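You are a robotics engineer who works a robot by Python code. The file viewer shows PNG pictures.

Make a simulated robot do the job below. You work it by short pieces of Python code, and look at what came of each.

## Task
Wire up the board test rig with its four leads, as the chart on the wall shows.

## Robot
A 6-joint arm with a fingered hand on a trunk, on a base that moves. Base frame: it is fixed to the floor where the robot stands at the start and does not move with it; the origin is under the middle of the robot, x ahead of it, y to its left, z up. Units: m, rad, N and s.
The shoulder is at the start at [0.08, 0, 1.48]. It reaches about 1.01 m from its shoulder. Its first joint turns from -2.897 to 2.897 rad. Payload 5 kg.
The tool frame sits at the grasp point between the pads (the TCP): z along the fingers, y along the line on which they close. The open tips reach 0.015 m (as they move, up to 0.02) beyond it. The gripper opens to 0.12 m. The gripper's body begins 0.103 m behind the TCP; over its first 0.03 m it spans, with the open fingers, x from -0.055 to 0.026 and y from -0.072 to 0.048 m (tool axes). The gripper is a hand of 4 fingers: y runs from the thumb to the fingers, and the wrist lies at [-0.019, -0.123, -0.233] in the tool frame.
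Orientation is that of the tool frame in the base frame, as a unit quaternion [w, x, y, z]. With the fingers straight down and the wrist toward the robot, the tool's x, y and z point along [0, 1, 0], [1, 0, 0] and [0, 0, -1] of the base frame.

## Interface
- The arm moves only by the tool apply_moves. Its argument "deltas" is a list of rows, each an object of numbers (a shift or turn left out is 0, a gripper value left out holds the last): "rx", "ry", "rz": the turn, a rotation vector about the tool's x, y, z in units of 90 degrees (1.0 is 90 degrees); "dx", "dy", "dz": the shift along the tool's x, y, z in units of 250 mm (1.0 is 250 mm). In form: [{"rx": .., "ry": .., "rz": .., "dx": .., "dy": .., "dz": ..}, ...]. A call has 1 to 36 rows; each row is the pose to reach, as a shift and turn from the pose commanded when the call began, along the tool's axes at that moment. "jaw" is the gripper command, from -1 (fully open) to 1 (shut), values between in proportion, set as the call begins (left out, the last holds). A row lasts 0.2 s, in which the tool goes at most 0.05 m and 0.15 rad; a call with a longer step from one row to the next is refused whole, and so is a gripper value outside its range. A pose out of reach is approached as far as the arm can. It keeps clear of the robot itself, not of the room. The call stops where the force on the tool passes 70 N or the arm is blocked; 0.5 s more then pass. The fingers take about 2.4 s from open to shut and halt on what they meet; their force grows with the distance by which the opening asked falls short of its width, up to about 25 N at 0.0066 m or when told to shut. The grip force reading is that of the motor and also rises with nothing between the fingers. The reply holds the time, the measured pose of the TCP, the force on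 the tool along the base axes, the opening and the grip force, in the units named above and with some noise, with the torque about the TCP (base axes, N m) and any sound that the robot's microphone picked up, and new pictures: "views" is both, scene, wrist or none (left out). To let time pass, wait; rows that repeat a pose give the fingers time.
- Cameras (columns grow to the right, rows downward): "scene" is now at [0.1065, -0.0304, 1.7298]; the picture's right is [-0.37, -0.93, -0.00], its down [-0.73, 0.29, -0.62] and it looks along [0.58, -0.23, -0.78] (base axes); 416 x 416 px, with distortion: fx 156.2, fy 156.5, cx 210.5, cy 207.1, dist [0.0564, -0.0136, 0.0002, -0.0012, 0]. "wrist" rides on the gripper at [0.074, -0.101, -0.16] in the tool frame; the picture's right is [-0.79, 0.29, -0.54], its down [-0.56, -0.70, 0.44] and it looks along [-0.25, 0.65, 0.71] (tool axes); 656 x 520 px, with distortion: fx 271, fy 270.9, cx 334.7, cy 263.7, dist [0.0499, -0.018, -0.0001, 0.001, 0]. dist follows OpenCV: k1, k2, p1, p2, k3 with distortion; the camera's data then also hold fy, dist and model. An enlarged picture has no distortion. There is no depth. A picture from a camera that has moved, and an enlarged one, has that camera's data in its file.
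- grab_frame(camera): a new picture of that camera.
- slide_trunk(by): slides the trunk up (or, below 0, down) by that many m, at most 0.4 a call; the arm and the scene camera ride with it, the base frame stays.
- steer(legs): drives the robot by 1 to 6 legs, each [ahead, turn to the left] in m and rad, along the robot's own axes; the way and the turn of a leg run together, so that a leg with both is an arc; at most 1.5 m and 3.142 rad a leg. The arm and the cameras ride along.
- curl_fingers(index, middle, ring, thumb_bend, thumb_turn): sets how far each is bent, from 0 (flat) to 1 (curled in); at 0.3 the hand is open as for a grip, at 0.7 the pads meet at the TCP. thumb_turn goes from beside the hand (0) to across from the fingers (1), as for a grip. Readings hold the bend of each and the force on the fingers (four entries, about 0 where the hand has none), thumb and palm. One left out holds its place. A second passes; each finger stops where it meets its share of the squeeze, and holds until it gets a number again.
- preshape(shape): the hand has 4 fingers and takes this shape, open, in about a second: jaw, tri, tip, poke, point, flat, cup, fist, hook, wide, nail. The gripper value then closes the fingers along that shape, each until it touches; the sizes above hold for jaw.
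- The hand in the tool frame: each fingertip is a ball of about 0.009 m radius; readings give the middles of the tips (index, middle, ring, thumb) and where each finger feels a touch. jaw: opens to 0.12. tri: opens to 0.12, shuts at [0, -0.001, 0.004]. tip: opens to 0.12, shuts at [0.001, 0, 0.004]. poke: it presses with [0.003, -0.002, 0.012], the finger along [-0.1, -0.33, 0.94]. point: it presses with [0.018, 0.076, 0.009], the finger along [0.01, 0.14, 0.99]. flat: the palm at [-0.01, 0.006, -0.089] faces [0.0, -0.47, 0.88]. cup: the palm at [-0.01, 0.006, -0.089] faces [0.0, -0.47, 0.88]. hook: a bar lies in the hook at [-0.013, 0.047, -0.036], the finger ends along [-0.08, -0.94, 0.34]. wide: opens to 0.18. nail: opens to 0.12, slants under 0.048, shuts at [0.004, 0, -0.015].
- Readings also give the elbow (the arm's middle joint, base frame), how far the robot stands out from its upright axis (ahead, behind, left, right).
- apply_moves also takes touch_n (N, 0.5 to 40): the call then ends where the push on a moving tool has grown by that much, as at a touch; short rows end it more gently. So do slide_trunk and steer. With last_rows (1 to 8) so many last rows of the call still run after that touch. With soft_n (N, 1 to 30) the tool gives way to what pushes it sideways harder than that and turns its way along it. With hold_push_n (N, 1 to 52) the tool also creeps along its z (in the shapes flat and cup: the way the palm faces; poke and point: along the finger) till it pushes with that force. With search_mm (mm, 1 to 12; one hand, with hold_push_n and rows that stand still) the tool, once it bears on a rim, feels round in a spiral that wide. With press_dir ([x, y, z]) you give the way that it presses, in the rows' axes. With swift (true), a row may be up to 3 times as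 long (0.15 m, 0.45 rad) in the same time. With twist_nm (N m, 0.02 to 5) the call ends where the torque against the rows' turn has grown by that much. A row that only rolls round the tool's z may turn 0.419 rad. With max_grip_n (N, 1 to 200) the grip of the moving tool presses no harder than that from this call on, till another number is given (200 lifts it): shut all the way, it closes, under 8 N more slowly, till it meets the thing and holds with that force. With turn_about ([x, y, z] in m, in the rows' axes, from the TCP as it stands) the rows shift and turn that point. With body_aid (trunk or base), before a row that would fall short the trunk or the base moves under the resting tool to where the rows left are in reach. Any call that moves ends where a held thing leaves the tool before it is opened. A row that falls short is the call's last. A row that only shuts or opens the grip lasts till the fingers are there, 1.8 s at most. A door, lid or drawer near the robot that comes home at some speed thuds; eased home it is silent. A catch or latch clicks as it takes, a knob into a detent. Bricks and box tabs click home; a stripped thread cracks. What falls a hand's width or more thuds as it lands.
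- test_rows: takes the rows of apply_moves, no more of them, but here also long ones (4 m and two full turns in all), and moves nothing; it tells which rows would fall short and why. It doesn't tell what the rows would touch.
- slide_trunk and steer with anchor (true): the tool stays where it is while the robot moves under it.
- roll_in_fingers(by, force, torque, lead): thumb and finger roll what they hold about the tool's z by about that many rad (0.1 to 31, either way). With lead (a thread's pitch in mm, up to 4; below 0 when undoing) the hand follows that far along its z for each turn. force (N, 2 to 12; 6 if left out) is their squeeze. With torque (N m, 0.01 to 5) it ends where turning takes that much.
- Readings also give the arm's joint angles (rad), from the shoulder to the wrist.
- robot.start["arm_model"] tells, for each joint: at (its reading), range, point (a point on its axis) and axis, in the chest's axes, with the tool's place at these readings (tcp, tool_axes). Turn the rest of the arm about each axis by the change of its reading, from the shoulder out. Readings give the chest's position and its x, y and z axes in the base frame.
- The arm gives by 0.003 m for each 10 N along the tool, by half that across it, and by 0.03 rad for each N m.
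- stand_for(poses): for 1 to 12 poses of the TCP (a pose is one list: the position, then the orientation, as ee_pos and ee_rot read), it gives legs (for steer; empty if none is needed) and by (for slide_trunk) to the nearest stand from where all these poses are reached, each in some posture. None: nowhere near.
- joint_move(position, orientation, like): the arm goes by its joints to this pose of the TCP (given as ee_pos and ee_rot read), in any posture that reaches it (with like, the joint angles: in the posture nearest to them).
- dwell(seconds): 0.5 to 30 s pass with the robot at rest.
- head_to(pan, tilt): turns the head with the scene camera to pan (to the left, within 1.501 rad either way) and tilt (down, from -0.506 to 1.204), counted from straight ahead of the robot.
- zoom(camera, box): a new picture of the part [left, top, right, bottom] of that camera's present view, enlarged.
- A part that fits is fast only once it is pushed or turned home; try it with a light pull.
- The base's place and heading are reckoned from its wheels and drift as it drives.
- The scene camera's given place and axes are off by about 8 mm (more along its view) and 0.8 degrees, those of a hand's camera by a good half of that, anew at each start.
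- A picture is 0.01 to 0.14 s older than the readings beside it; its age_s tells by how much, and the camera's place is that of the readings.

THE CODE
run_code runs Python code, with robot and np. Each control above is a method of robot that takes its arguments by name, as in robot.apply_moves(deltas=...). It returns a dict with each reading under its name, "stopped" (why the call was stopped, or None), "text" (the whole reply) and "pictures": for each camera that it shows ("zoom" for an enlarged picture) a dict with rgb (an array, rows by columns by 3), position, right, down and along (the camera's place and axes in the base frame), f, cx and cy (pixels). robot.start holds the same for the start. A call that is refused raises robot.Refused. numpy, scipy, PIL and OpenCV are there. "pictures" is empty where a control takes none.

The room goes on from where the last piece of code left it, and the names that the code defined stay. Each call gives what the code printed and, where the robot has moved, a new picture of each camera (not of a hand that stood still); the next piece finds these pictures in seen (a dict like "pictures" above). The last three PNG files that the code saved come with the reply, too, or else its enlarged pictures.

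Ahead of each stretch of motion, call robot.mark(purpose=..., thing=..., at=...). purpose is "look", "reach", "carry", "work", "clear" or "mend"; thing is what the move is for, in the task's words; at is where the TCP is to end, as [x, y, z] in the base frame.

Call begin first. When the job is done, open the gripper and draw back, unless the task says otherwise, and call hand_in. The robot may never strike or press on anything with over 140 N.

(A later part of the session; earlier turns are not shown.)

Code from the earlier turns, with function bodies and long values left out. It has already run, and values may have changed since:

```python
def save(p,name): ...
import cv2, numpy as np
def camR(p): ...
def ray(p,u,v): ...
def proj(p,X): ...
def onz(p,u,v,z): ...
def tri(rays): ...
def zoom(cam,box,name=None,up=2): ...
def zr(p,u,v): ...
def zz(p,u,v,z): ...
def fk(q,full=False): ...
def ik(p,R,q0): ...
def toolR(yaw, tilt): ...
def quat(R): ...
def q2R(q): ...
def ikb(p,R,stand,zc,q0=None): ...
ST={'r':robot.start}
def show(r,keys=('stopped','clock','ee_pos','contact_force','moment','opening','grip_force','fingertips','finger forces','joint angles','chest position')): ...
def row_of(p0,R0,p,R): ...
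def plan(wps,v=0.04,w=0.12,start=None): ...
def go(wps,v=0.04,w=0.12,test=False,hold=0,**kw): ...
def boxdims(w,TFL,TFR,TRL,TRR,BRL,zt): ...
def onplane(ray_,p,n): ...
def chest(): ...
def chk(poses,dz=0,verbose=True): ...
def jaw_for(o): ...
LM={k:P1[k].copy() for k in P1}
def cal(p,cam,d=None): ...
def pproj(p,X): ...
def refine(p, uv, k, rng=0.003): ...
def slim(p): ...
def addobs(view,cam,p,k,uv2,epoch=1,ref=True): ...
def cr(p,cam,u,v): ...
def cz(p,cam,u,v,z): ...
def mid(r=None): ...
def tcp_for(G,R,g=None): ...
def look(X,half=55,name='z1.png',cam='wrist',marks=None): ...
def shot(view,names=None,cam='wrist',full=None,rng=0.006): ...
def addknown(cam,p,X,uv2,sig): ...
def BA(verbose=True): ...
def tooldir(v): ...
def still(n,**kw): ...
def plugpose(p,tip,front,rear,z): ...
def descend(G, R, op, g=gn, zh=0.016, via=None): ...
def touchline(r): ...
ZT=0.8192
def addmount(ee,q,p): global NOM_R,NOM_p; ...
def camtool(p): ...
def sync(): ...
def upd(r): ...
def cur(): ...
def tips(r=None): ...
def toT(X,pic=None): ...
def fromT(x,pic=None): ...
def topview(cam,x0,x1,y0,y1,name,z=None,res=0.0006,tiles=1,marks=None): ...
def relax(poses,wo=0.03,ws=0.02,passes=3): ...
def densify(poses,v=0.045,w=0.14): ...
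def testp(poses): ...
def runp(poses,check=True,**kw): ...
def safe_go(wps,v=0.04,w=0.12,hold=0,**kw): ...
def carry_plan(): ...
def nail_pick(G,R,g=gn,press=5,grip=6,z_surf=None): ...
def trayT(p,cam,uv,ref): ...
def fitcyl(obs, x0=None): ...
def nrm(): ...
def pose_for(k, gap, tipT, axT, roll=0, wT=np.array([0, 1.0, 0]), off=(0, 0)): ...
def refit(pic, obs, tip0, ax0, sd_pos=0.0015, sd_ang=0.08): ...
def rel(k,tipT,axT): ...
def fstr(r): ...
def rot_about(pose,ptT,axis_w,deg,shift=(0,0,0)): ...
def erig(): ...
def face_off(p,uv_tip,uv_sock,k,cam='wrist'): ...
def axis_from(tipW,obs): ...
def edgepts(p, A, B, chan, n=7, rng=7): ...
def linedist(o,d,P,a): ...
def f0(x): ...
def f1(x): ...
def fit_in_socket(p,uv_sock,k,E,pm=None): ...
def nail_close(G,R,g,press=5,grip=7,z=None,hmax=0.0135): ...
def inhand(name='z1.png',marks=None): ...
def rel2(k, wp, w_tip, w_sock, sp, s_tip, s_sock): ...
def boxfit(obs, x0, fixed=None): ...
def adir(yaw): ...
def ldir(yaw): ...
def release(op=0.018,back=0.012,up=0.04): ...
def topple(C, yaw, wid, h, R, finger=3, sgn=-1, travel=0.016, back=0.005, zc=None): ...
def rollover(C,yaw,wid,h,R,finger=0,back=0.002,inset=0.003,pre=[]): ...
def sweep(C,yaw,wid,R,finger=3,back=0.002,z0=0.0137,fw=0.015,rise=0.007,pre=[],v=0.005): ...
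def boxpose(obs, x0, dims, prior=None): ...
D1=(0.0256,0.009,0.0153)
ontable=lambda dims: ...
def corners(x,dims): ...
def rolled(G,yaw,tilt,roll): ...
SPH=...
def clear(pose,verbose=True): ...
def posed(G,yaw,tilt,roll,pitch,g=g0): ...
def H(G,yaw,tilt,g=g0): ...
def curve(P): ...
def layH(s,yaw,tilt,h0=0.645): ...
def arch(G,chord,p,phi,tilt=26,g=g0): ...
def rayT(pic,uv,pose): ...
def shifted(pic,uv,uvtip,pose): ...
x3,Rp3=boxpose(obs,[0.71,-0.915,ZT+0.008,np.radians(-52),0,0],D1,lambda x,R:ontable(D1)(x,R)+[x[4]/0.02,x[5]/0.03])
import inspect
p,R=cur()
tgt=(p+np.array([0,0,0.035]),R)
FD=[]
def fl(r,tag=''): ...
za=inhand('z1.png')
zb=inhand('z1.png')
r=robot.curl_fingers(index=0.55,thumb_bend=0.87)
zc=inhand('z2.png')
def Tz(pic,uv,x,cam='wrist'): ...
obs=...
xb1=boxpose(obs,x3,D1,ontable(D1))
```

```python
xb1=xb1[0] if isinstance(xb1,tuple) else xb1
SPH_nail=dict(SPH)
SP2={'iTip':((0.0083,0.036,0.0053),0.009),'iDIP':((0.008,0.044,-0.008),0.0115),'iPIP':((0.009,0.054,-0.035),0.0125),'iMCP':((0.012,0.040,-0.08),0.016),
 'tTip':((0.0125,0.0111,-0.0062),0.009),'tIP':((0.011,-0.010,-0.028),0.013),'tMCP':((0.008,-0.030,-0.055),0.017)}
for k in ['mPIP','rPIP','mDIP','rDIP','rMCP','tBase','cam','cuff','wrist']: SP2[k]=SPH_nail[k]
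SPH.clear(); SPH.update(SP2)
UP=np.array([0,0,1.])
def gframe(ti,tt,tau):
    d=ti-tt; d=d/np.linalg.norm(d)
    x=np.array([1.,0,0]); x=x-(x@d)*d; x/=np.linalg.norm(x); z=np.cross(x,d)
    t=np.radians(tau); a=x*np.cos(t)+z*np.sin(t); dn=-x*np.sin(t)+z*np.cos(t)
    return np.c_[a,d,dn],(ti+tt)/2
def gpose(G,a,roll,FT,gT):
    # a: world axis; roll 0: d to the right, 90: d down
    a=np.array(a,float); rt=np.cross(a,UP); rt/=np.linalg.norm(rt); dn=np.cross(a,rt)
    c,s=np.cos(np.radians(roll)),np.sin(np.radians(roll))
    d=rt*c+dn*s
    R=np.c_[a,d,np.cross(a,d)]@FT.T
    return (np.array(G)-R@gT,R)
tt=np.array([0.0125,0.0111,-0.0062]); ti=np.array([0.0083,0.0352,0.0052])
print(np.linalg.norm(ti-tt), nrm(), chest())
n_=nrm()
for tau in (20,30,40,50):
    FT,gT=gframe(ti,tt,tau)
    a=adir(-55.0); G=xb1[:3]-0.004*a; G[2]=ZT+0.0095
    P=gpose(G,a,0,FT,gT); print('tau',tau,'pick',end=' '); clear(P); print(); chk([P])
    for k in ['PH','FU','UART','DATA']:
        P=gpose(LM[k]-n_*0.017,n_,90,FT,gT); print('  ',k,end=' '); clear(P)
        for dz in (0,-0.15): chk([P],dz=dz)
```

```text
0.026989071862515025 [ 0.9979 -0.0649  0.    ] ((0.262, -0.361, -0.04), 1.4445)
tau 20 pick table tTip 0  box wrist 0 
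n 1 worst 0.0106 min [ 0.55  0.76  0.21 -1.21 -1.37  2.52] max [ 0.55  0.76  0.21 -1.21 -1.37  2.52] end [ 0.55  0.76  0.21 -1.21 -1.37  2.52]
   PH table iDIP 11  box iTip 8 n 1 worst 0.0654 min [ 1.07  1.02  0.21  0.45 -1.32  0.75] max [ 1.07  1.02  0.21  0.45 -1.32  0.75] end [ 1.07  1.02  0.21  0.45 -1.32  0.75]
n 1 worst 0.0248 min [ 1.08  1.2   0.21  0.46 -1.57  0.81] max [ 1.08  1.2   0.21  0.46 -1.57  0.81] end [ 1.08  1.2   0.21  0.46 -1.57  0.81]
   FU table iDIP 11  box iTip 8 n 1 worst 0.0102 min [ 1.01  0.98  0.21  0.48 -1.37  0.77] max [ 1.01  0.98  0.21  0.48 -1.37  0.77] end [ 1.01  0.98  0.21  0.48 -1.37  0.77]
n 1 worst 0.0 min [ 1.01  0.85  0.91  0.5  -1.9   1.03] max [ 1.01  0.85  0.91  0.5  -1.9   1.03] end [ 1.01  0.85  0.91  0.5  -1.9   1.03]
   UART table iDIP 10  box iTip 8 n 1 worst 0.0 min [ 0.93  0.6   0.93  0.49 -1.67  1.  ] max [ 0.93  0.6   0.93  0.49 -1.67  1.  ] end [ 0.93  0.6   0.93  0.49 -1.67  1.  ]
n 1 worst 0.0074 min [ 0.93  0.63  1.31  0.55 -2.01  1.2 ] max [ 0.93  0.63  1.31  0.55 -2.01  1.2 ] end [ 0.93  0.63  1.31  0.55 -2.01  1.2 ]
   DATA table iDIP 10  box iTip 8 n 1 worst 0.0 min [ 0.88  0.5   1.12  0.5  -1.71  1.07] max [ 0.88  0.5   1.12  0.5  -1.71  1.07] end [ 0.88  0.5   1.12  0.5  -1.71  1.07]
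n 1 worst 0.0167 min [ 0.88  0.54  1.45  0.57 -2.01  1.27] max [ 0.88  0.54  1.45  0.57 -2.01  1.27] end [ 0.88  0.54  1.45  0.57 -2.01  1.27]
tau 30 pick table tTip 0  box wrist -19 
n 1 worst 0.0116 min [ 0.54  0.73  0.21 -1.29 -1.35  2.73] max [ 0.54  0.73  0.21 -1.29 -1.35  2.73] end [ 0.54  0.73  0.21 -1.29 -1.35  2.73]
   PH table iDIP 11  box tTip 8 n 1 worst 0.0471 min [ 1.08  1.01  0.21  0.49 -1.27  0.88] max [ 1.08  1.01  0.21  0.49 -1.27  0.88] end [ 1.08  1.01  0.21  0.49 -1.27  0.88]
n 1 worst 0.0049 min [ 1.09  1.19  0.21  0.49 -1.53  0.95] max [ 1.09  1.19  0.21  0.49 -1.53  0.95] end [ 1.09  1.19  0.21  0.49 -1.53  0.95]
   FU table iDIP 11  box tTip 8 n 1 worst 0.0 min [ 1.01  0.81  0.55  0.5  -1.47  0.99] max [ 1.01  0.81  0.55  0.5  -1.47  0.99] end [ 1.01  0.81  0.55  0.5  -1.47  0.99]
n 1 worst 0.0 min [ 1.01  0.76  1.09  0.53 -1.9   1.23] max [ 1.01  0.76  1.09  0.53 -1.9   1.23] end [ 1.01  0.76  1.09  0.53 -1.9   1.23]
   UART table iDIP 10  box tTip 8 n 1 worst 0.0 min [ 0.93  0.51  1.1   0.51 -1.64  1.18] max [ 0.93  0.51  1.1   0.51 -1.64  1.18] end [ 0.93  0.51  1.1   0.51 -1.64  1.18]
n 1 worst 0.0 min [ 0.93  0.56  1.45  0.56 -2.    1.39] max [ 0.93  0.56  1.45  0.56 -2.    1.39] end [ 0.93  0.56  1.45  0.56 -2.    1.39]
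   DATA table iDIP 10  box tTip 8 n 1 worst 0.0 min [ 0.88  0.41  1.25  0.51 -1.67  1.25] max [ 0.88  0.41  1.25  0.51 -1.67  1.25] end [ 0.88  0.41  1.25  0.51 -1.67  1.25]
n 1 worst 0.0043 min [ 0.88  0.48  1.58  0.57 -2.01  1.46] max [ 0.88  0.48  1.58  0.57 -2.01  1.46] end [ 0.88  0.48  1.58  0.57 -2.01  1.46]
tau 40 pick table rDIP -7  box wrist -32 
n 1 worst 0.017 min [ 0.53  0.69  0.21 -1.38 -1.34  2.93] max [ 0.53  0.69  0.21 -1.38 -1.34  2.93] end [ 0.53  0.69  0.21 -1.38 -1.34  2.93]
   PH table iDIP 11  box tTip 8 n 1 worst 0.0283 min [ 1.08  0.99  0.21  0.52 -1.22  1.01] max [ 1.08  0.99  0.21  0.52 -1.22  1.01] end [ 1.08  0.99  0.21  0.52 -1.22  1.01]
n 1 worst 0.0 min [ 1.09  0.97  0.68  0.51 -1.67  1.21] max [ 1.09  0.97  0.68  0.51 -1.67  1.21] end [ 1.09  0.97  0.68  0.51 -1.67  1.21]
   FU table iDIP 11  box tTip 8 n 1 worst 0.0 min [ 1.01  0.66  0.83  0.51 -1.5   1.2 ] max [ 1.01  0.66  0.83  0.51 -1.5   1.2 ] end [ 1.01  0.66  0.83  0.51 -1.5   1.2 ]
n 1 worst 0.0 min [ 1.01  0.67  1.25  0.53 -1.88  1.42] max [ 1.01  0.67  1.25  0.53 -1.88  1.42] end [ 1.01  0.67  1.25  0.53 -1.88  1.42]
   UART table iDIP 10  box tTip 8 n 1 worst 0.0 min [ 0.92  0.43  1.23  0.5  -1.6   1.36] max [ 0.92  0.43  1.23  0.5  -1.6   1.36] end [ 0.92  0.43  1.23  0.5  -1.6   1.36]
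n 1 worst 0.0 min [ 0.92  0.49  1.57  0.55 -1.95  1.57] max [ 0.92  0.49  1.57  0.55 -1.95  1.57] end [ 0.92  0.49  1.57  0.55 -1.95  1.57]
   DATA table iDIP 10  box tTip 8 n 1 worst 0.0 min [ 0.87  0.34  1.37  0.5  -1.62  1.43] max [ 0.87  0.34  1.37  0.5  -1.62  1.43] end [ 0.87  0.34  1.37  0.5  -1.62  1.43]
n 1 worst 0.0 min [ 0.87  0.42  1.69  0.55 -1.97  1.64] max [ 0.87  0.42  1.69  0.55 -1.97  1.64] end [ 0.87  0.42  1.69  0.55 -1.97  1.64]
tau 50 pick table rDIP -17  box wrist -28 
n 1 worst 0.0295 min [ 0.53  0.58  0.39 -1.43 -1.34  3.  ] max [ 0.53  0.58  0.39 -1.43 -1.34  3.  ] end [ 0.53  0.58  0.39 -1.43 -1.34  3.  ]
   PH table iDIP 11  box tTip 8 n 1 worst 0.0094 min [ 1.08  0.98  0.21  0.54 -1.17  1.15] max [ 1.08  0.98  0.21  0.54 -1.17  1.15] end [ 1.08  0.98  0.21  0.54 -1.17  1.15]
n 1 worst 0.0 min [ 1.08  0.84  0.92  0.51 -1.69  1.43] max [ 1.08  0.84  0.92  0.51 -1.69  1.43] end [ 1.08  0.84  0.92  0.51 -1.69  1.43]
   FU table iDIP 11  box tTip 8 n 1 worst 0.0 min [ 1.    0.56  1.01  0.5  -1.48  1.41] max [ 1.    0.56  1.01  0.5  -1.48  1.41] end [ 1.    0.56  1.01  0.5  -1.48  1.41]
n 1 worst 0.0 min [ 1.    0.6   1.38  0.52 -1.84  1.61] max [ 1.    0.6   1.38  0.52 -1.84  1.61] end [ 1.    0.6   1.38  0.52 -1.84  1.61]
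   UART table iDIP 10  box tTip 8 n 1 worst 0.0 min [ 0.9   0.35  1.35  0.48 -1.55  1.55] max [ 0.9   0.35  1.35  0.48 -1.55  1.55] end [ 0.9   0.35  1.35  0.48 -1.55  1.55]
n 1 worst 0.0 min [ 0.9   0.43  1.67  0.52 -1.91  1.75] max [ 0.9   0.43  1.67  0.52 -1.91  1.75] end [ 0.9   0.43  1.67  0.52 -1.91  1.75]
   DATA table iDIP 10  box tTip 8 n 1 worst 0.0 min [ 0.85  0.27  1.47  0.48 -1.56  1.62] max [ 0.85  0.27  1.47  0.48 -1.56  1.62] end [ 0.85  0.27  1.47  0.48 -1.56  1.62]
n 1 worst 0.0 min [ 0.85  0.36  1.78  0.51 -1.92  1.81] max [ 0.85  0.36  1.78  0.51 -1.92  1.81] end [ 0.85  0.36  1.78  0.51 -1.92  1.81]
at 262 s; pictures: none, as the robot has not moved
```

```python
for tau in (25,30,34):
    FT,gT=gframe(ti,tt,tau)
    for hd in (-55,-47,-42,-36):
        a=adir(hd); G=xb1[:3]-0.004*adir(-55); G[2]=ZT+0.0095
        P=gpose(G,a,0,FT,gT); print('tau',tau,'hd',hd,end=' ')
        pts={k:P[0]+P[1]@np.array(v[0]) for k,v in SPH.items()}
        print({k:(pts[k].round(3).tolist()) for k in('wrist','cam','cuff')}, {k:round((pts[k][2]-ZT-SPH[k][1])*1e3) for k in ('rDIP','mDIP','tIP','tMCP','tBase','cuff')})
        chk([P],dz=-0.17)
    for dz in (-0.14,-0.17,-0.2): chk([gpose(LM['PH']-n_*0.014,n_,90,FT,gT)],dz=dz)
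z=look(np.array([0.88,-0.68,0.89]),40,'z1.png','scene')
```

```text
tau 25 hd -55 {'wrist': [0.819, -0.676, 0.935], 'cam': [0.855, -0.79, 0.926], 'cuff': [0.775, -0.745, 0.907]} {'rDIP': 10, 'mDIP': 14, 'tIP': 4, 'tMCP': 11, 'tBase': 29, 'cuff': 45}
n 1 worst 0.0 min [ 0.54  0.5   1.19 -1.2  -1.64  1.94] max [ 0.54  0.5   1.19 -1.2  -1.64  1.94] end [ 0.54  0.5   1.19 -1.2  -1.64  1.94]
tau 25 hd -47 {'wrist': [0.786, -0.662, 0.935], 'cam': [0.838, -0.771, 0.926], 'cuff': [0.752, -0.736, 0.907]} {'rDIP': 10, 'mDIP': 14, 'tIP': 4, 'tMCP': 11, 'tBase': 29, 'cuff': 45}
n 1 worst 0.0 min [ 0.55  0.4   1.35 -1.18 -1.52  1.83] max [ 0.55  0.4   1.35 -1.18 -1.52  1.83] end [ 0.55  0.4   1.35 -1.18 -1.52  1.83]
tau 25 hd -42 {'wrist': [0.765, -0.656, 0.935], 'cam': [0.826, -0.76, 0.926], 'cuff': [0.737, -0.733, 0.907]} {'rDIP': 10, 'mDIP': 14, 'tIP': 4, 'tMCP': 11, 'tBase': 29, 'cuff': 45}
n 1 worst 0.0 min [ 0.56  0.34  1.43 -1.16 -1.44  1.76] max [ 0.56  0.34  1.43 -1.16 -1.44  1.76] end [ 0.56  0.34  1.43 -1.16 -1.44  1.76]
tau 25 hd -36 {'wrist': [0.739, -0.651, 0.935], 'cam': [0.81, -0.748, 0.926], 'cuff': [0.719, -0.731, 0.907]} {'rDIP': 10, 'mDIP': 14, 'tIP': 4, 'tMCP': 11, 'tBase': 29, 'cuff': 45}
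n 1 worst 0.0 min [ 0.59  0.28  1.52 -1.12 -1.34  1.68] max [ 0.59  0.28  1.52 -1.12 -1.34  1.68] end [ 0.59  0.28  1.52 -1.12 -1.34  1.68]
n 1 worst 0.0182 min [ 1.08  1.18  0.21  0.47 -1.53  0.88] max [ 1.08  1.18  0.21  0.47 -1.53  0.88] end [ 1.08  1.18  0.21  0.47 -1.53  0.88]
n 1 worst 0.0121 min [ 1.08  1.22  0.21  0.48 -1.58  0.89] max [ 1.08  1.22  0.21  0.48 -1.58  0.89] end [ 1.08  1.22  0.21  0.48 -1.58  0.89]
n 1 worst 0.0068 min [ 1.08  1.26  0.21  0.48 -1.62  0.91] max [ 1.08  1.26  0.21  0.48 -1.62  0.91] end [ 1.08  1.26  0.21  0.48 -1.62  0.91]
tau 30 hd -55 {'wrist': [0.814, -0.669, 0.924], 'cam': [0.85, -0.783, 0.925], 'cuff': [0.771, -0.739, 0.898]} {'rDIP': 4, 'mDIP': 10, 'tIP': 3, 'tMCP': 9, 'tBase': 25, 'cuff': 37}
n 1 worst 0.0 min [ 0.53  0.47  1.19 -1.23 -1.61  2.03] max [ 0.53  0.47  1.19 -1.23 -1.61  2.03] end [ 0.53  0.47  1.19 -1.23 -1.61  2.03]
tau 30 hd -47 {'wrist': [0.78, -0.656, 0.924], 'cam': [0.832, -0.764, 0.925], 'cuff': [0.748, -0.732, 0.898]} {'rDIP': 4, 'mDIP': 10, 'tIP': 3, 'tMCP': 9, 'tBase': 25, 'cuff': 37}
n 1 worst 0.0 min [ 0.55  0.37  1.35 -1.21 -1.48  1.93] max [ 0.55  0.37  1.35 -1.21 -1.48  1.93] end [ 0.55  0.37  1.35 -1.21 -1.48  1.93]
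tau 30 hd -42 {'wrist': [0.758, -0.65, 0.924], 'cam': [0.82, -0.754, 0.925], 'cuff': [0.733, -0.729, 0.898]} {'rDIP': 4, 'mDIP': 10, 'tIP': 3, 'tMCP': 9, 'tBase': 25, 'cuff': 37}
n 1 worst 0.0 min [ 0.56  0.32  1.44 -1.18 -1.4   1.86] max [ 0.56  0.32  1.44 -1.18 -1.4   1.86] end [ 0.56  0.32  1.44 -1.18 -1.4   1.86]
tau 30 hd -36 {'wrist': [0.732, -0.646, 0.924], 'cam': [0.803, -0.743, 0.925], 'cuff': [0.714, -0.727, 0.898]} {'rDIP': 4, 'mDIP': 10, 'tIP': 3, 'tMCP': 9, 'tBase': 25, 'cuff': 37}
n 1 worst 0.0 min [ 0.59  0.26  1.53 -1.14 -1.29  1.78] max [ 0.59  0.26  1.53 -1.14 -1.29  1.78] end [ 0.59  0.26  1.53 -1.14 -1.29  1.78]
n 1 worst 0.0082 min [ 1.08  1.18  0.21  0.49 -1.51  0.94] max [ 1.08  1.18  0.21  0.49 -1.51  0.94] end [ 1.08  1.18  0.21  0.49 -1.51  0.94]
n 1 worst 0.002 min [ 1.08  1.22  0.21  0.49 -1.56  0.96] max [ 1.08  1.22  0.21  0.49 -1.56  0.96] end [ 1.08  1.22  0.21  0.49 -1.56  0.96]
n 1 worst 0.0 min [ 1.08  1.15  0.43  0.49 -1.7   1.03] max [ 1.08  1.15  0.43  0.49 -1.7   1.03] end [ 1.08  1.15  0.43  0.49 -1.7   1.03]
tau 34 hd -55 {'wrist': [0.81, -0.664, 0.915], 'cam': [0.847, -0.778, 0.924], 'cuff': [0.769, -0.736, 0.891]} {'rDIP': 0, 'mDIP': 8, 'tIP': 2, 'tMCP': 7, 'tBase': 21, 'cuff': 30}
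n 1 worst 0.0 min [ 0.53  0.46  1.19 -1.26 -1.58  2.11] max [ 0.53  0.46  1.19 -1.26 -1.58  2.11] end [ 0.53  0.46  1.19 -1.26 -1.58  2.11]
tau 34 hd -47 {'wrist': [0.776, -0.651, 0.915], 'cam': [0.828, -0.76, 0.924], 'cuff': [0.745, -0.728, 0.891]} {'rDIP': 0, 'mDIP': 8, 'tIP': 2, 'tMCP': 7, 'tBase': 21, 'cuff': 30}
n 1 worst 0.0 min [ 0.54  0.36  1.35 -1.23 -1.45  2.01] max [ 0.54  0.36  1.35 -1.23 -1.45  2.01] end [ 0.54  0.36  1.35 -1.23 -1.45  2.01]
tau 34 hd -42 {'wrist': [0.754, -0.646, 0.915], 'cam': [0.815, -0.749, 0.924], 'cuff': [0.729, -0.726, 0.891]} {'rDIP': 0, 'mDIP': 8, 'tIP': 2, 'tMCP': 7, 'tBase': 21, 'cuff': 30}
n 1 worst 0.0 min [ 0.56  0.3   1.44 -1.21 -1.37  1.95] max [ 0.56  0.3   1.44 -1.21 -1.37  1.95] end [ 0.56  0.3   1.44 -1.21 -1.37  1.95]
tau 34 hd -36 {'wrist': [0.726, -0.642, 0.915], 'cam': [0.798, -0.739, 0.924], 'cuff': [0.71, -0.724, 0.891]} {'rDIP': 0, 'mDIP': 8, 'tIP': 2, 'tMCP': 7, 'tBase': 21, 'cuff': 30}
n 1 worst 0.0 min [ 0.59  0.24  1.52 -1.17 -1.26  1.87] max [ 0.59  0.24  1.52 -1.17 -1.26  1.87] end [ 0.59  0.24  1.52 -1.17 -1.26  1.87]
n 1 worst 0.0001 min [ 1.08  1.17  0.21  0.5  -1.49  1.  ] max [ 1.08  1.17  0.21  0.5  -1.49  1.  ] end [ 1.08  1.17  0.21  0.5  -1.49  1.  ]
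n 1 worst 0.0 min [ 1.08  1.08  0.51  0.5  -1.67  1.09] max [ 1.08  1.08  0.51  0.5  -1.67  1.09] end [ 1.08  1.08  0.51  0.5  -1.67  1.09]
n 1 worst 0.0 min [ 1.08  1.07  0.62  0.51 -1.75  1.14] max [ 1.08  1.07  0.62  0.51 -1.75  1.14] end [ 1.08  1.07  0.62  0.51 -1.75  1.14]
at 262 s; pictures: z1.png
```

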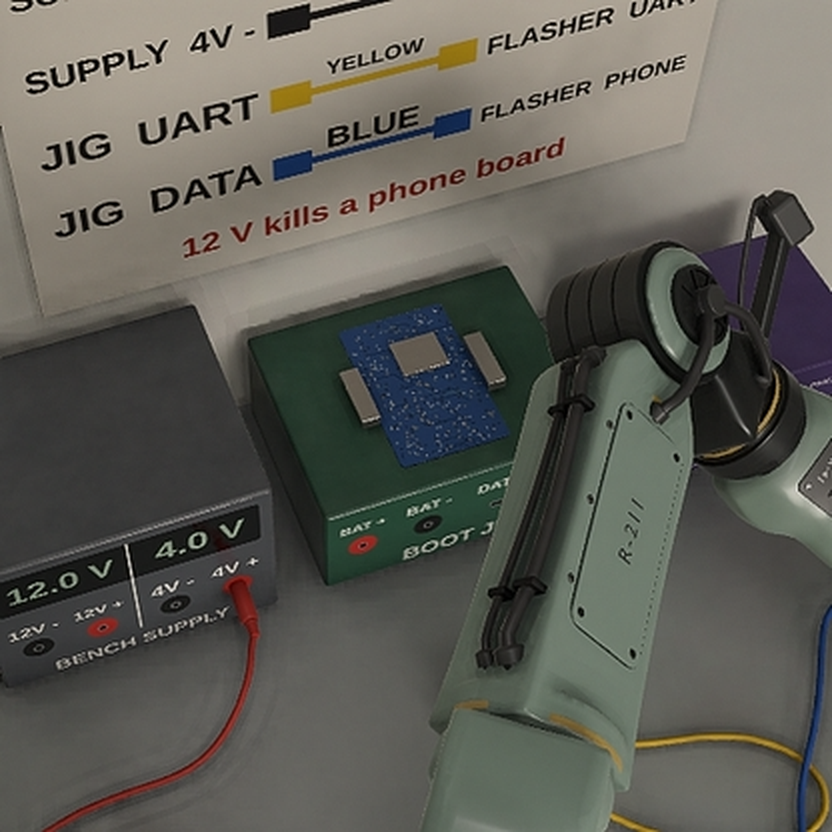

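```python
TAU=28
FT,gT=gframe(ti,tt,TAU)
a0=adir(-55.0)
Gb=xb1[:3]-0.001*a0; Gb[2]=ZT+0.0095
hd=-42
Ppick=gpose(Gb,adir(hd),0,FT,gT)
# where the open gap's middle sits: index opened by 6.5 mm -> shift the hand so both gaps are equal
Pstr=gpose(Gb+ldir(hd)*0.003+UP*0.004,adir(hd),0,FT,gT)
Pover=(Pstr[0]+UP*0.024,Pstr[1])
pl=plan([Pover,Pstr],v=0.03,w=0.12)
print(len(pl)); chk(pl); chk(pl,dz=-0.08)
for P in pl[::2]: clear(P); print()
print(testp(pl))
Gs=LM['PH']-n_*0.055+UP*0.02
car=[gpose(Gb+UP*0.04,adir(-35),8,FT,gT),gpose((Gb+Gs)/2+UP*0.05,adir(-20),45,FT,gT),gpose(Gs+UP*0.01,n_,90,FT,gT)]
pc=plan(car,v=0.03,w=0.12,start=Ppick)
for dz in (0,-0.05,-0.1,-0.15,-0.2): chk(pc,dz=dz)
for dz in (-0.15,-0.2,-0.23): chk([gpose(LM['PH']-n_*0.014,n_,90,FT,gT)],dz=dz)
```

```text
7
n 7 worst 0.0 min [ 0.56  0.4   0.75 -1.31 -1.5   2.17] max [ 0.66  0.46  1.15 -0.84 -1.23  2.38] end [ 0.56  0.44  0.75 -1.31 -1.23  2.38]
n 7 worst 0.0 min [ 0.56  0.34  1.15 -1.22 -1.65  1.97] max [ 0.66  0.47  1.37 -0.84 -1.32  2.07] end [ 0.56  0.35  1.15 -1.22 -1.32  2.07]
table iTip 58  box tMCP 81 
table iTip 52  box tMCP 65 
table iTip 33  box wrist 43 
table tTip 4  box cam 14 
every row is in reach
n 16 worst 0.0285 min [ 0.58  0.26  0.21 -1.25 -1.49  0.82] max [ 1.13  1.04  1.5   0.48 -1.14  2.25] end [ 1.13  1.04  0.21  0.48 -1.38  0.82]
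n 16 worst 0.0134 min [ 0.58  0.25  0.21 -1.19 -1.63  0.84] max [ 1.13  1.1   1.62  0.48 -1.22  2.07] end [ 1.13  1.1   0.21  0.48 -1.46  0.84]
n 16 worst 0.0006 min [ 0.58  0.27  0.21 -1.15 -1.76  0.86] max [ 1.13  1.16  1.71  0.48 -1.3   1.92] end [ 1.13  1.16  0.21  0.48 -1.55  0.86]
n 16 worst 0.0 min [ 0.58  0.29  0.58 -1.12 -1.87  0.99] max [ 1.13  1.05  1.79  0.49 -1.37  1.79] end [ 1.13  1.05  0.58  0.49 -1.79  0.99]
n 16 worst 0.0 min [ 0.58  0.32  0.72 -1.1  -1.97  1.05] max [ 1.13  1.06  1.86  0.51 -1.44  1.66] end [ 1.13  1.06  0.72  0.51 -1.91  1.05]
n 1 worst 0.01 min [ 1.08  1.19  0.21  0.48 -1.53  0.92] max [ 1.08  1.19  0.21  0.48 -1.53  0.92] end [ 1.08  1.19  0.21  0.48 -1.53  0.92]
n 1 worst 0.0007 min [ 1.08  1.26  0.21  0.49 -1.61  0.95] max [ 1.08  1.26  0.21  0.49 -1.61  0.95] end [ 1.08  1.26  0.21  0.49 -1.61  0.95]
n 1 worst 0.0 min [ 1.08  1.19  0.44  0.49 -1.76  1.03] max [ 1.08  1.19  0.44  0.49 -1.76  1.03] end [ 1.08  1.19  0.44  0.49 -1.76  1.03]
at 262 s; pictures: scene, wrist
```

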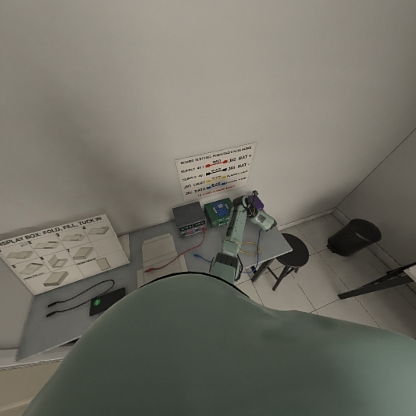

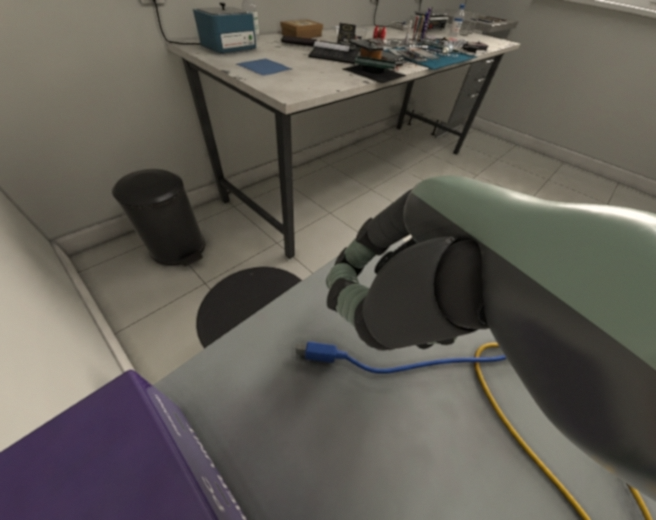

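```python
robot.mark(purpose='reach',thing='blue lead, wide plug',at=list(map(float,Ppick[0])))
r=robot.curl_fingers(index=0.475,thumb_bend=0.80); fl(r,'i.475 t.8')
r=go([Pover],v=0.03,w=0.12); fl(r,'over')
print(r['stopped'],r['contact_force'])
def gz(name='z1.png',half=50,marks=None):
    p,R=cur(); f=np.array(ST['r']['fingertips']); X=p+R@((f[0]+f[3])/2)
    return look(X,half,name,'wrist',marks)
zd=gz('z1.png',55)
```

```text
i.475 t.8 fingers [0.47, 0.93, 0.95, 0.8, 0.99] 0.0192 [[7.2, 43.6, 5.0], [-11.6, -4.0, -55.7], [-33.0, -8.3, -65.5], [11.4, 10.8, -5.7]] [0.0, 0.1, 0.0, 0.0, 0.1, 0.1] 0.1
over fingers [0.47, 0.93, 0.95, 0.8, 0.99] 0.0191 [[7.2, 43.6, 5.0], [-11.6, -4.0, -55.7], [-33.0, -8.3, -65.5], [11.2, 11.2, -5.6]] [0.0, 0.1, 0.0, 0.0, 0.0, 0.1] 0.1
None [0.4, 0.4, -0.1]
at 265 s; pictures: scene, wrist, z1.png
```

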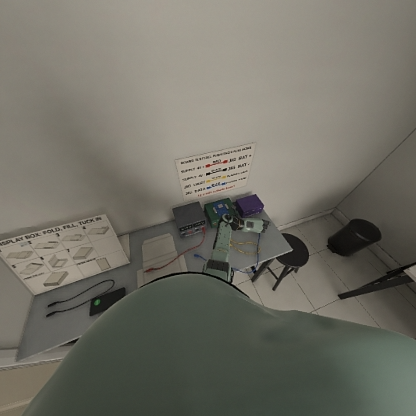

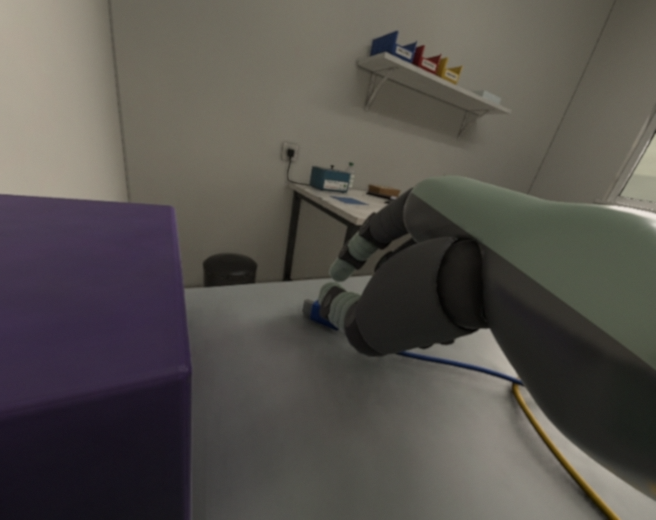

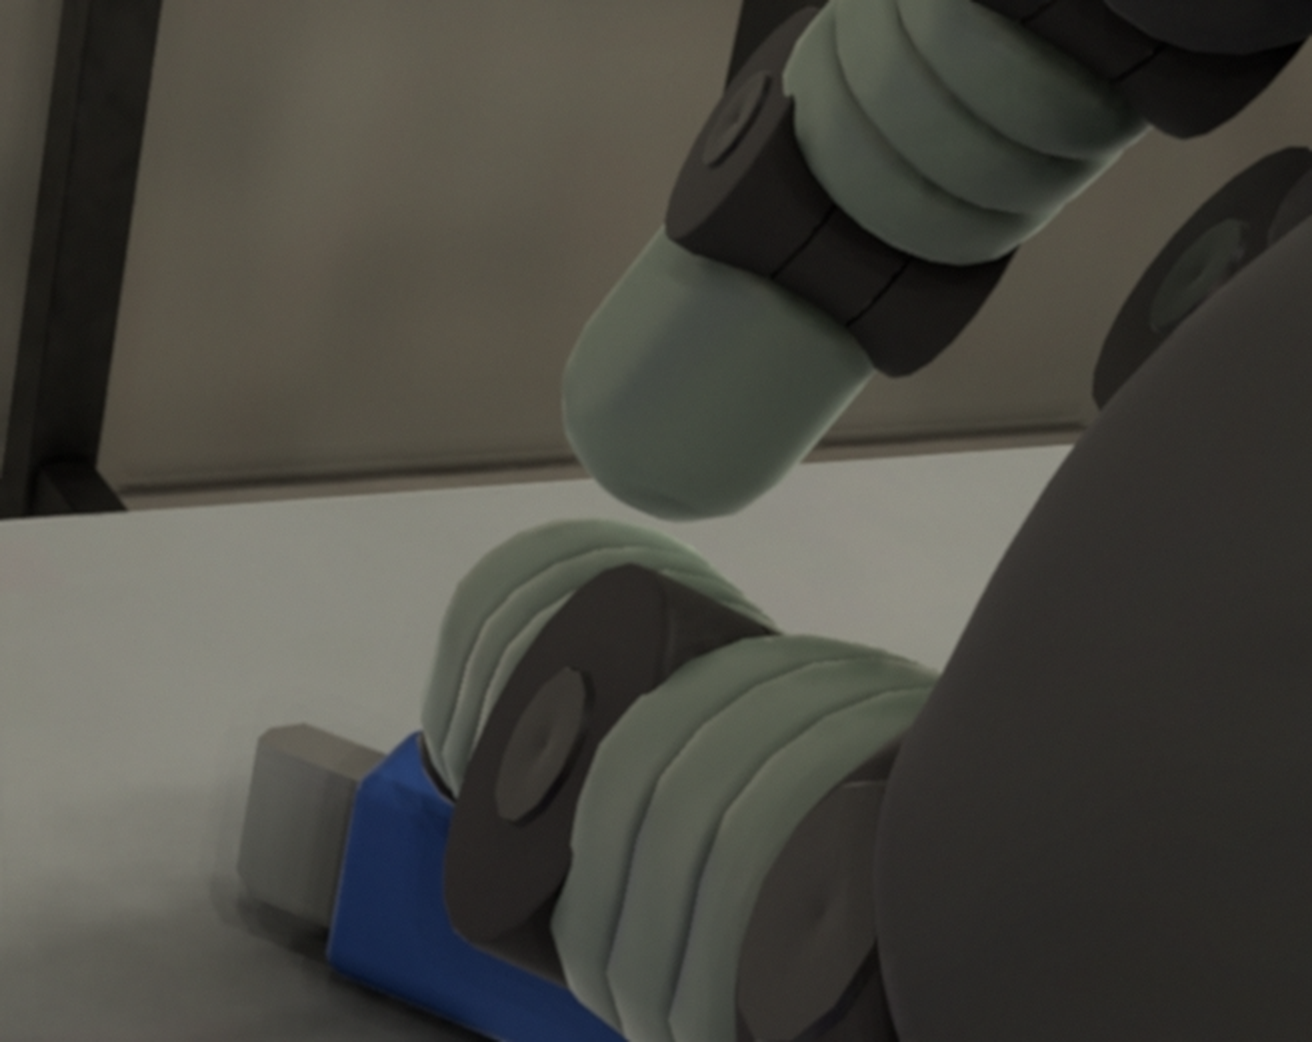

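```python
ob2=[(zd,'wrist',(419,730),(1,-1,1)),(zd,'wrist',(360,781),(1,1,1)),(zd,'wrist',(326,968),(1,1,-1))]
xx,_=boxpose(obs+ob2,xb1,D1,ontable(D1))
xx2,_=boxpose(ob2,xb1,D1,ontable(D1))
for o in ob2:
    o1=[q for q in obs if q[3]==o[3]][0]
    print(o[3], cz(zd,'wrist',*o[2],ZT+(0.0153 if o[3][2]>0 else 0)).round(4), cz(zb,'wrist',*o1[2],ZT+(0.0153 if o[3][2]>0 else 0)).round(4))
T=tips(); print(T.round(4))
for i in (0,3):
    e=T[i]-xb1[:3]; print(i,'along',e@a0*1e3,'left',e@ldir(-55)*1e3,'h',(T[i][2]-ZT)*1e3)
s=look(xb1[:3]+np.array([0.03,0.12,0.04]),36,'z2.png','scene')
```

```text
centre [ 0.7077 -0.9071] z-ZT 8.9 yaw,pitch,roll [-55.4  -0.1   0.4] rms 0.68
centre [ 0.7063 -0.909 ] z-ZT 7.6 yaw,pitch,roll [-56.4  -0.   -0.1] rms 0.13
(1, -1, 1) [ 0.7098 -0.922   0.8345] [ 0.711  -0.9203  0.8345]
(1, 1, 1) [ 0.7172 -0.9172  0.8345] [ 0.7186 -0.9153  0.8345]
(1, 1, -1) [ 0.7171 -0.9173  0.8192] [ 0.7185 -0.9154  0.8192]
[[ 0.6932 -0.9193  0.8606]
 [ 0.7056 -0.8426  0.8773]
 [ 0.6915 -0.8237  0.873 ]
 [ 0.7166 -0.8945  0.856 ]]
0 along 1.6146677550244588 left -18.48836954680235 h 41.356689425495304
3 along -5.266370202150051 left 14.83335204343283 h 36.83627054061533
at 265 s; pictures: z2.png
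```

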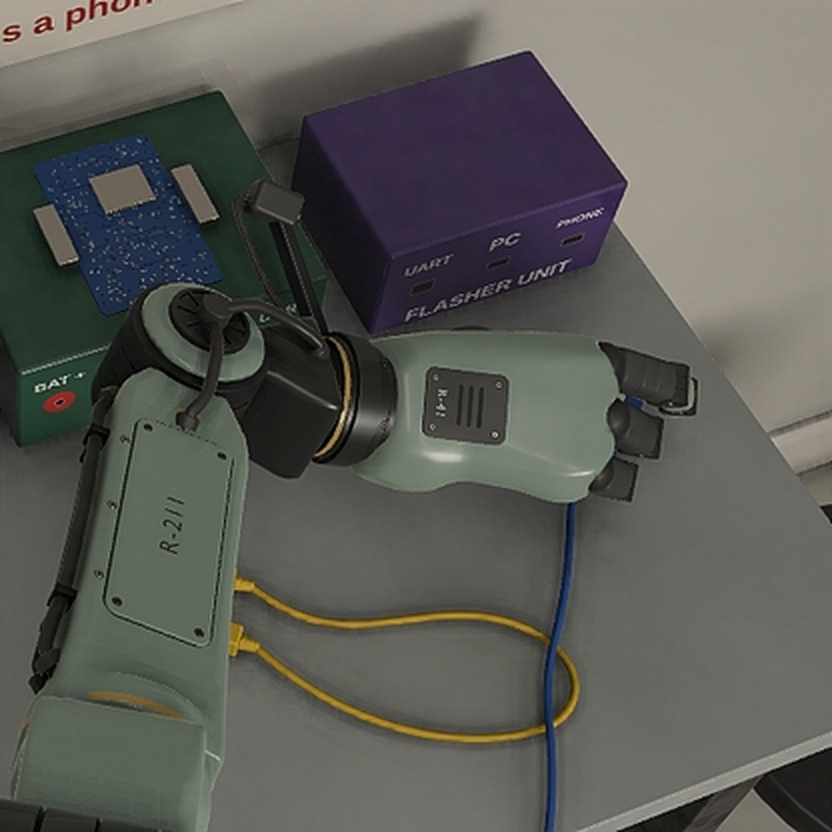

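```python
p,R=cur()
tg=(p+ldir(-55)*0.0008-UP*0.029,R)
r=go([tg],v=0.005,touch_n=2.0); fl(r,'down')
print(r['stopped'],r['contact_force'],r['moment'], {k:v for k,v in r.items() if 'touch' in k})
T=tips()
for i in (0,3):
    e=T[i]-xb1[:3]; print(i,'along',e@a0*1e3,'left',e@ldir(-55)*1e3,'h',(T[i][2]-ZT)*1e3)
ze=gz('z1.png',55)
```

```text
STOPPED stopped in row 8: the force on the tool changed by as much as was asked; the commanded pose now lies on the row's line, as far along as the tool got
down fingers [0.47, 0.93, 0.95, 0.79, 1.0] 0.0187 [[7.2, 43.6, 5.0], [-11.6, -4.0, -55.7], [-33.0, -8.3, -65.5], [4.4, 11.6, -7.0]] [0.0, 0.0, 0.0, 0.0, 3.9, 0.0] 1.7
stopped in row 8: the force on the tool changed by as much as was asked; the commanded pose now lies on the row's line, as far along as the tool got [0.5, -0.6, 4.0] [-0.01, 0.06, 0.01] {'touch': [None, None, None, [-0.0026, 0.0099, 0.0002]]}
0 along 1.7925087951314747 left -16.84880586075858 h 16.77215672954391
3 along -11.328172532157417 left 14.194163603073946 h 10.4458807021095
at 267 s; pictures: scene, wrist, z1.png
```

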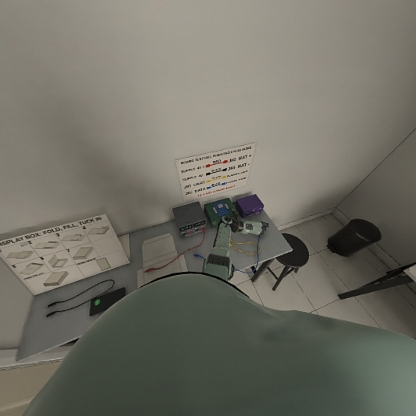

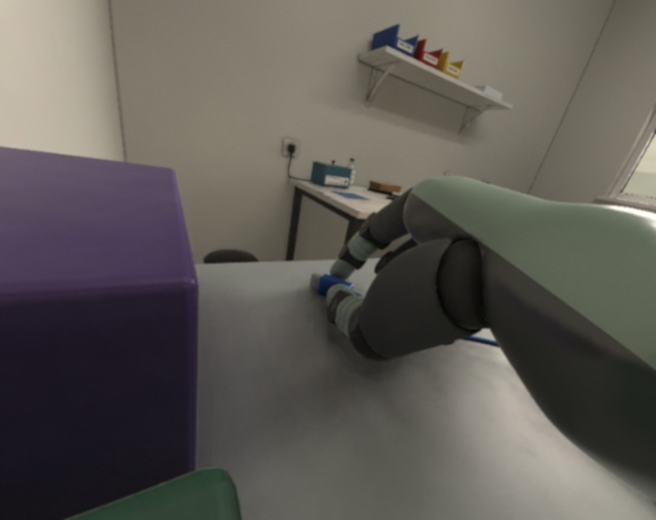

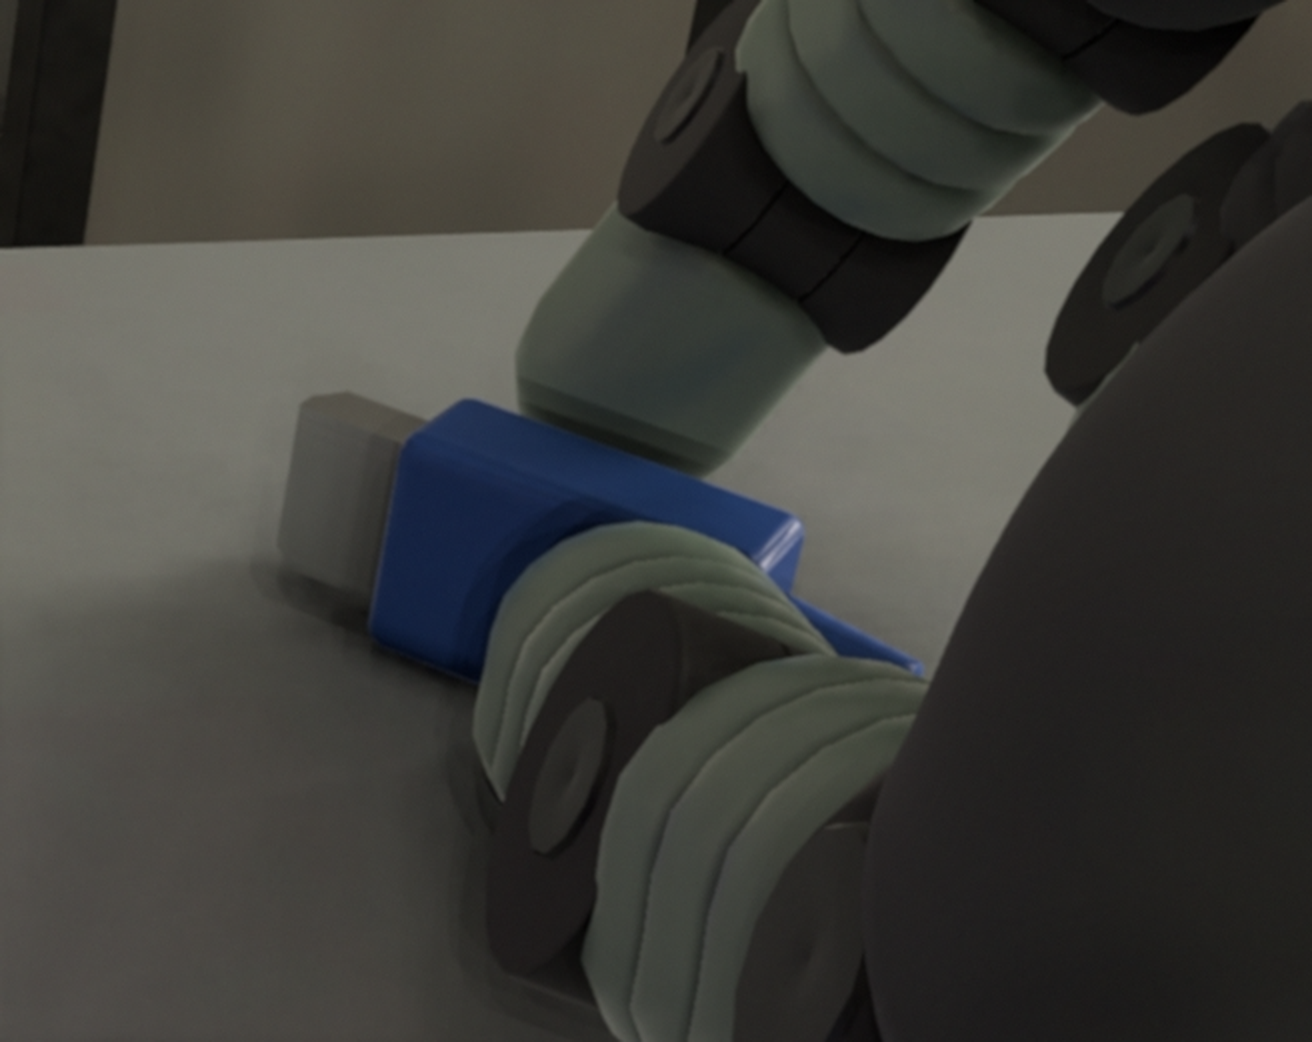

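```python
p,R=cur()
r=go([(p+UP*0.002,R)],v=0.004,hold=1); fl(r,'up2')
print(r['stopped'],r['contact_force'],r['touch'])
def tp(c=None,yaw=None):
    c=xb1[:3] if c is None else c; yaw=-55 if yaw is None else yaw
    T=tips()
    for i,n in ((0,'index'),(3,'thumb')):
        e=T[i]-c; print(n,'along %.1f left %.1f h %.1f'%(e@adir(yaw)*1e3,e@ldir(yaw)*1e3,(T[i][2]-ZT)*1e3))
tp()
```

```text
up2 fingers [0.47, 0.93, 0.95, 0.79, 1.0] 0.0175 [[7.2, 43.6, 5.0], [-12.5, -4.0, -55.2], [-33.0, -8.3, -65.5], [2.9, 12.9, -6.1]] [0.0, 0.0, 0.0, 0.1, 2.9, 0.0] 1.9
None [-0.2, 0.8, 3.2] [None, None, None, [-0.0038, 0.0154, 0.0034]]
index along 0.2 left -18.4 h 20.1
thumb along -13.5 left 10.7 h 13.0
at 268 s; pictures: scene, wrist
```

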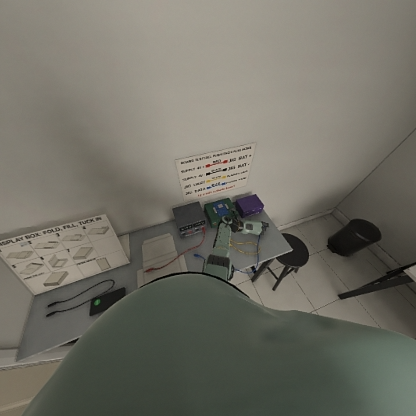

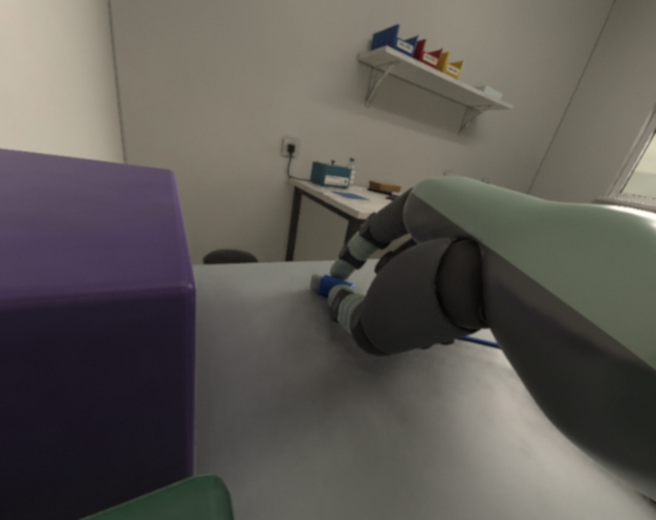

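```python
p,R=cur(); print(p, ST['r']['ee_pos'])
X=p+R@np.array(r['touch'][3]); e=X-xb1[:3]; print('touch along %.1f left %.1f h %.1f'%(e@a0*1e3,e@ldir(-55)*1e3,(X[2]-ZT)*1e3))
print(r['text'])
zf=gz('z1.png',55)
```

```text
[ 0.7152 -0.8848  0.8204] [0.7161, -0.8852, 0.8188]
touch along -13.3 left 3.3 h 3.7
clock: 268.1
ee_pos: [0.7161, -0.8852, 0.8188]
ee_rot: [0.307, 0.885, -0.316, 0.151]
contact_force: [-0.2, 0.8, 3.2]
moment: [-0.04, 0.04, 0.02]
opening: 0.0175
grip_force: 1.9
shape: fingers
bend: [0.47, 0.93, 0.95, 0.79, 1.0]
finger forces: [0.0, 0.0, 0.0, 0.1, 2.9, 0.0]
fingertips: [[0.0072, 0.0436, 0.005], [-0.0125, -0.004, -0.0552], [-0.033, -0.0083, -0.0655], [0.0029, 0.0129, -0.0061]]
touch: [-, -, -, [-0.0038, 0.0154, 0.0034]]
joint angles: [0.564, 0.447, 0.0, 0.752, -1.312, -1.234, 2.372]
elbow: [0.5151, -0.4825, 1.0964]
joints allow a turn about the tool's z of: [0.873, -1.222]
trunk travel left (down, up): [-0.723, 0.117]
robot x, y, heading: [0.2622, -0.3621, -0.04]
stands out: [0.606, 0.296, 0.338, 0.557]
chest position: [0.2618, -0.3607, 1.4445]
chest axes: [[0.9993, -0.0366, 0.0001], [0.0366, 0.9993, -0.0001], [-0.0001, 0.0001, 1.0]]
head pan, tilt: [-0.374, 0.899]
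at 268 s; pictures: z1.png
```

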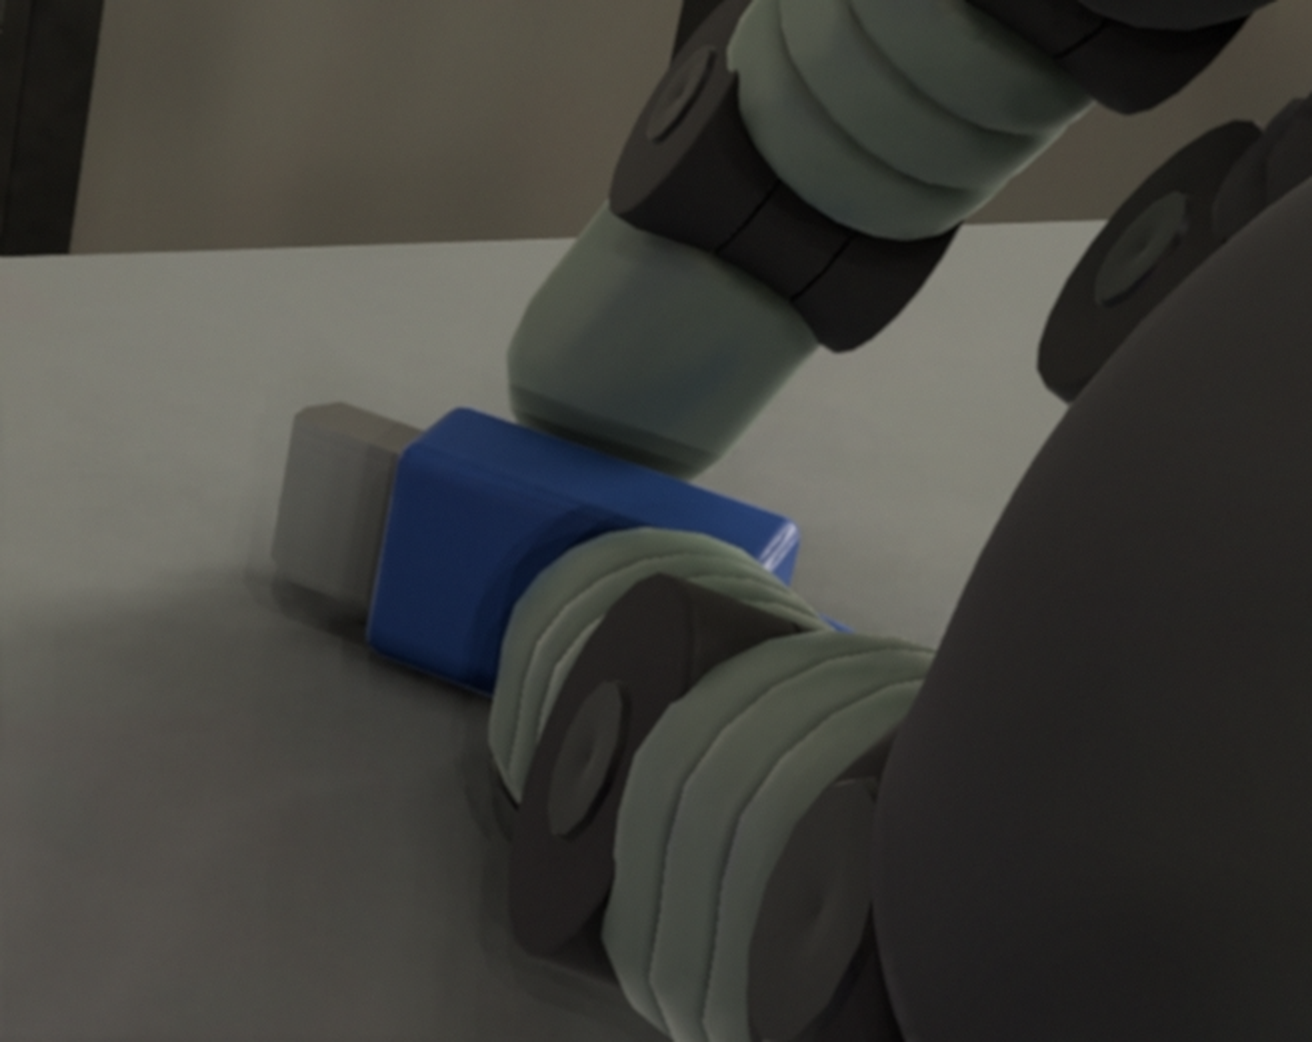

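```python
p,R=cur()
r=go([(p+UP*0.002,R)],v=0.004,max_grip_n=6); fl(r,'up'); print(r['contact_force'],r['touch'])
r=robot.curl_fingers(thumb_bend=0.79,thumb_turn=0.95); fl(r,'t.79 turn.95'); print(r['contact_force'],r['touch'],r['ee_pos'],cur()[0])
tp()
zg=gz('z1.png',55)
```

```text
up fingers [0.47, 0.93, 0.95, 0.78, 1.0] 0.0217 [[7.2, 43.6, 5.0], [-12.3, -4.1, -56.1], [-33.0, -8.3, -65.5], [8.8, 8.7, -4.0]] [0.0, 0.0, 0.1, 0.0, 0.5, 0.1] 0.5
[1.2, 0.2, 0.3] [None, None, None, [0.0022, 0.009, 0.0069]]
t.79 turn.95 fingers [0.47, 0.93, 0.95, 0.79, 0.99] 0.0204 [[7.2, 43.6, 5.0], [-12.3, -4.1, -56.1], [-33.0, -8.3, -65.5], [9.7, 10.0, -4.7]] [0.0, 0.0, 0.1, 0.0, 0.0, 0.0] 0.0
Traceback (most recent call last):
  File "code153", line 3, in <module>
    r=robot.curl_fingers(thumb_bend=0.79,thumb_turn=0.95); fl(r,'t.79 turn.95'); print(r['contact_force'],r['touch'],r['ee_pos'],cur()[0])
                                                                                                          ~^^^^^^^^^
KeyError: 'touch'
at 270 s; pictures: scene, wrist
```

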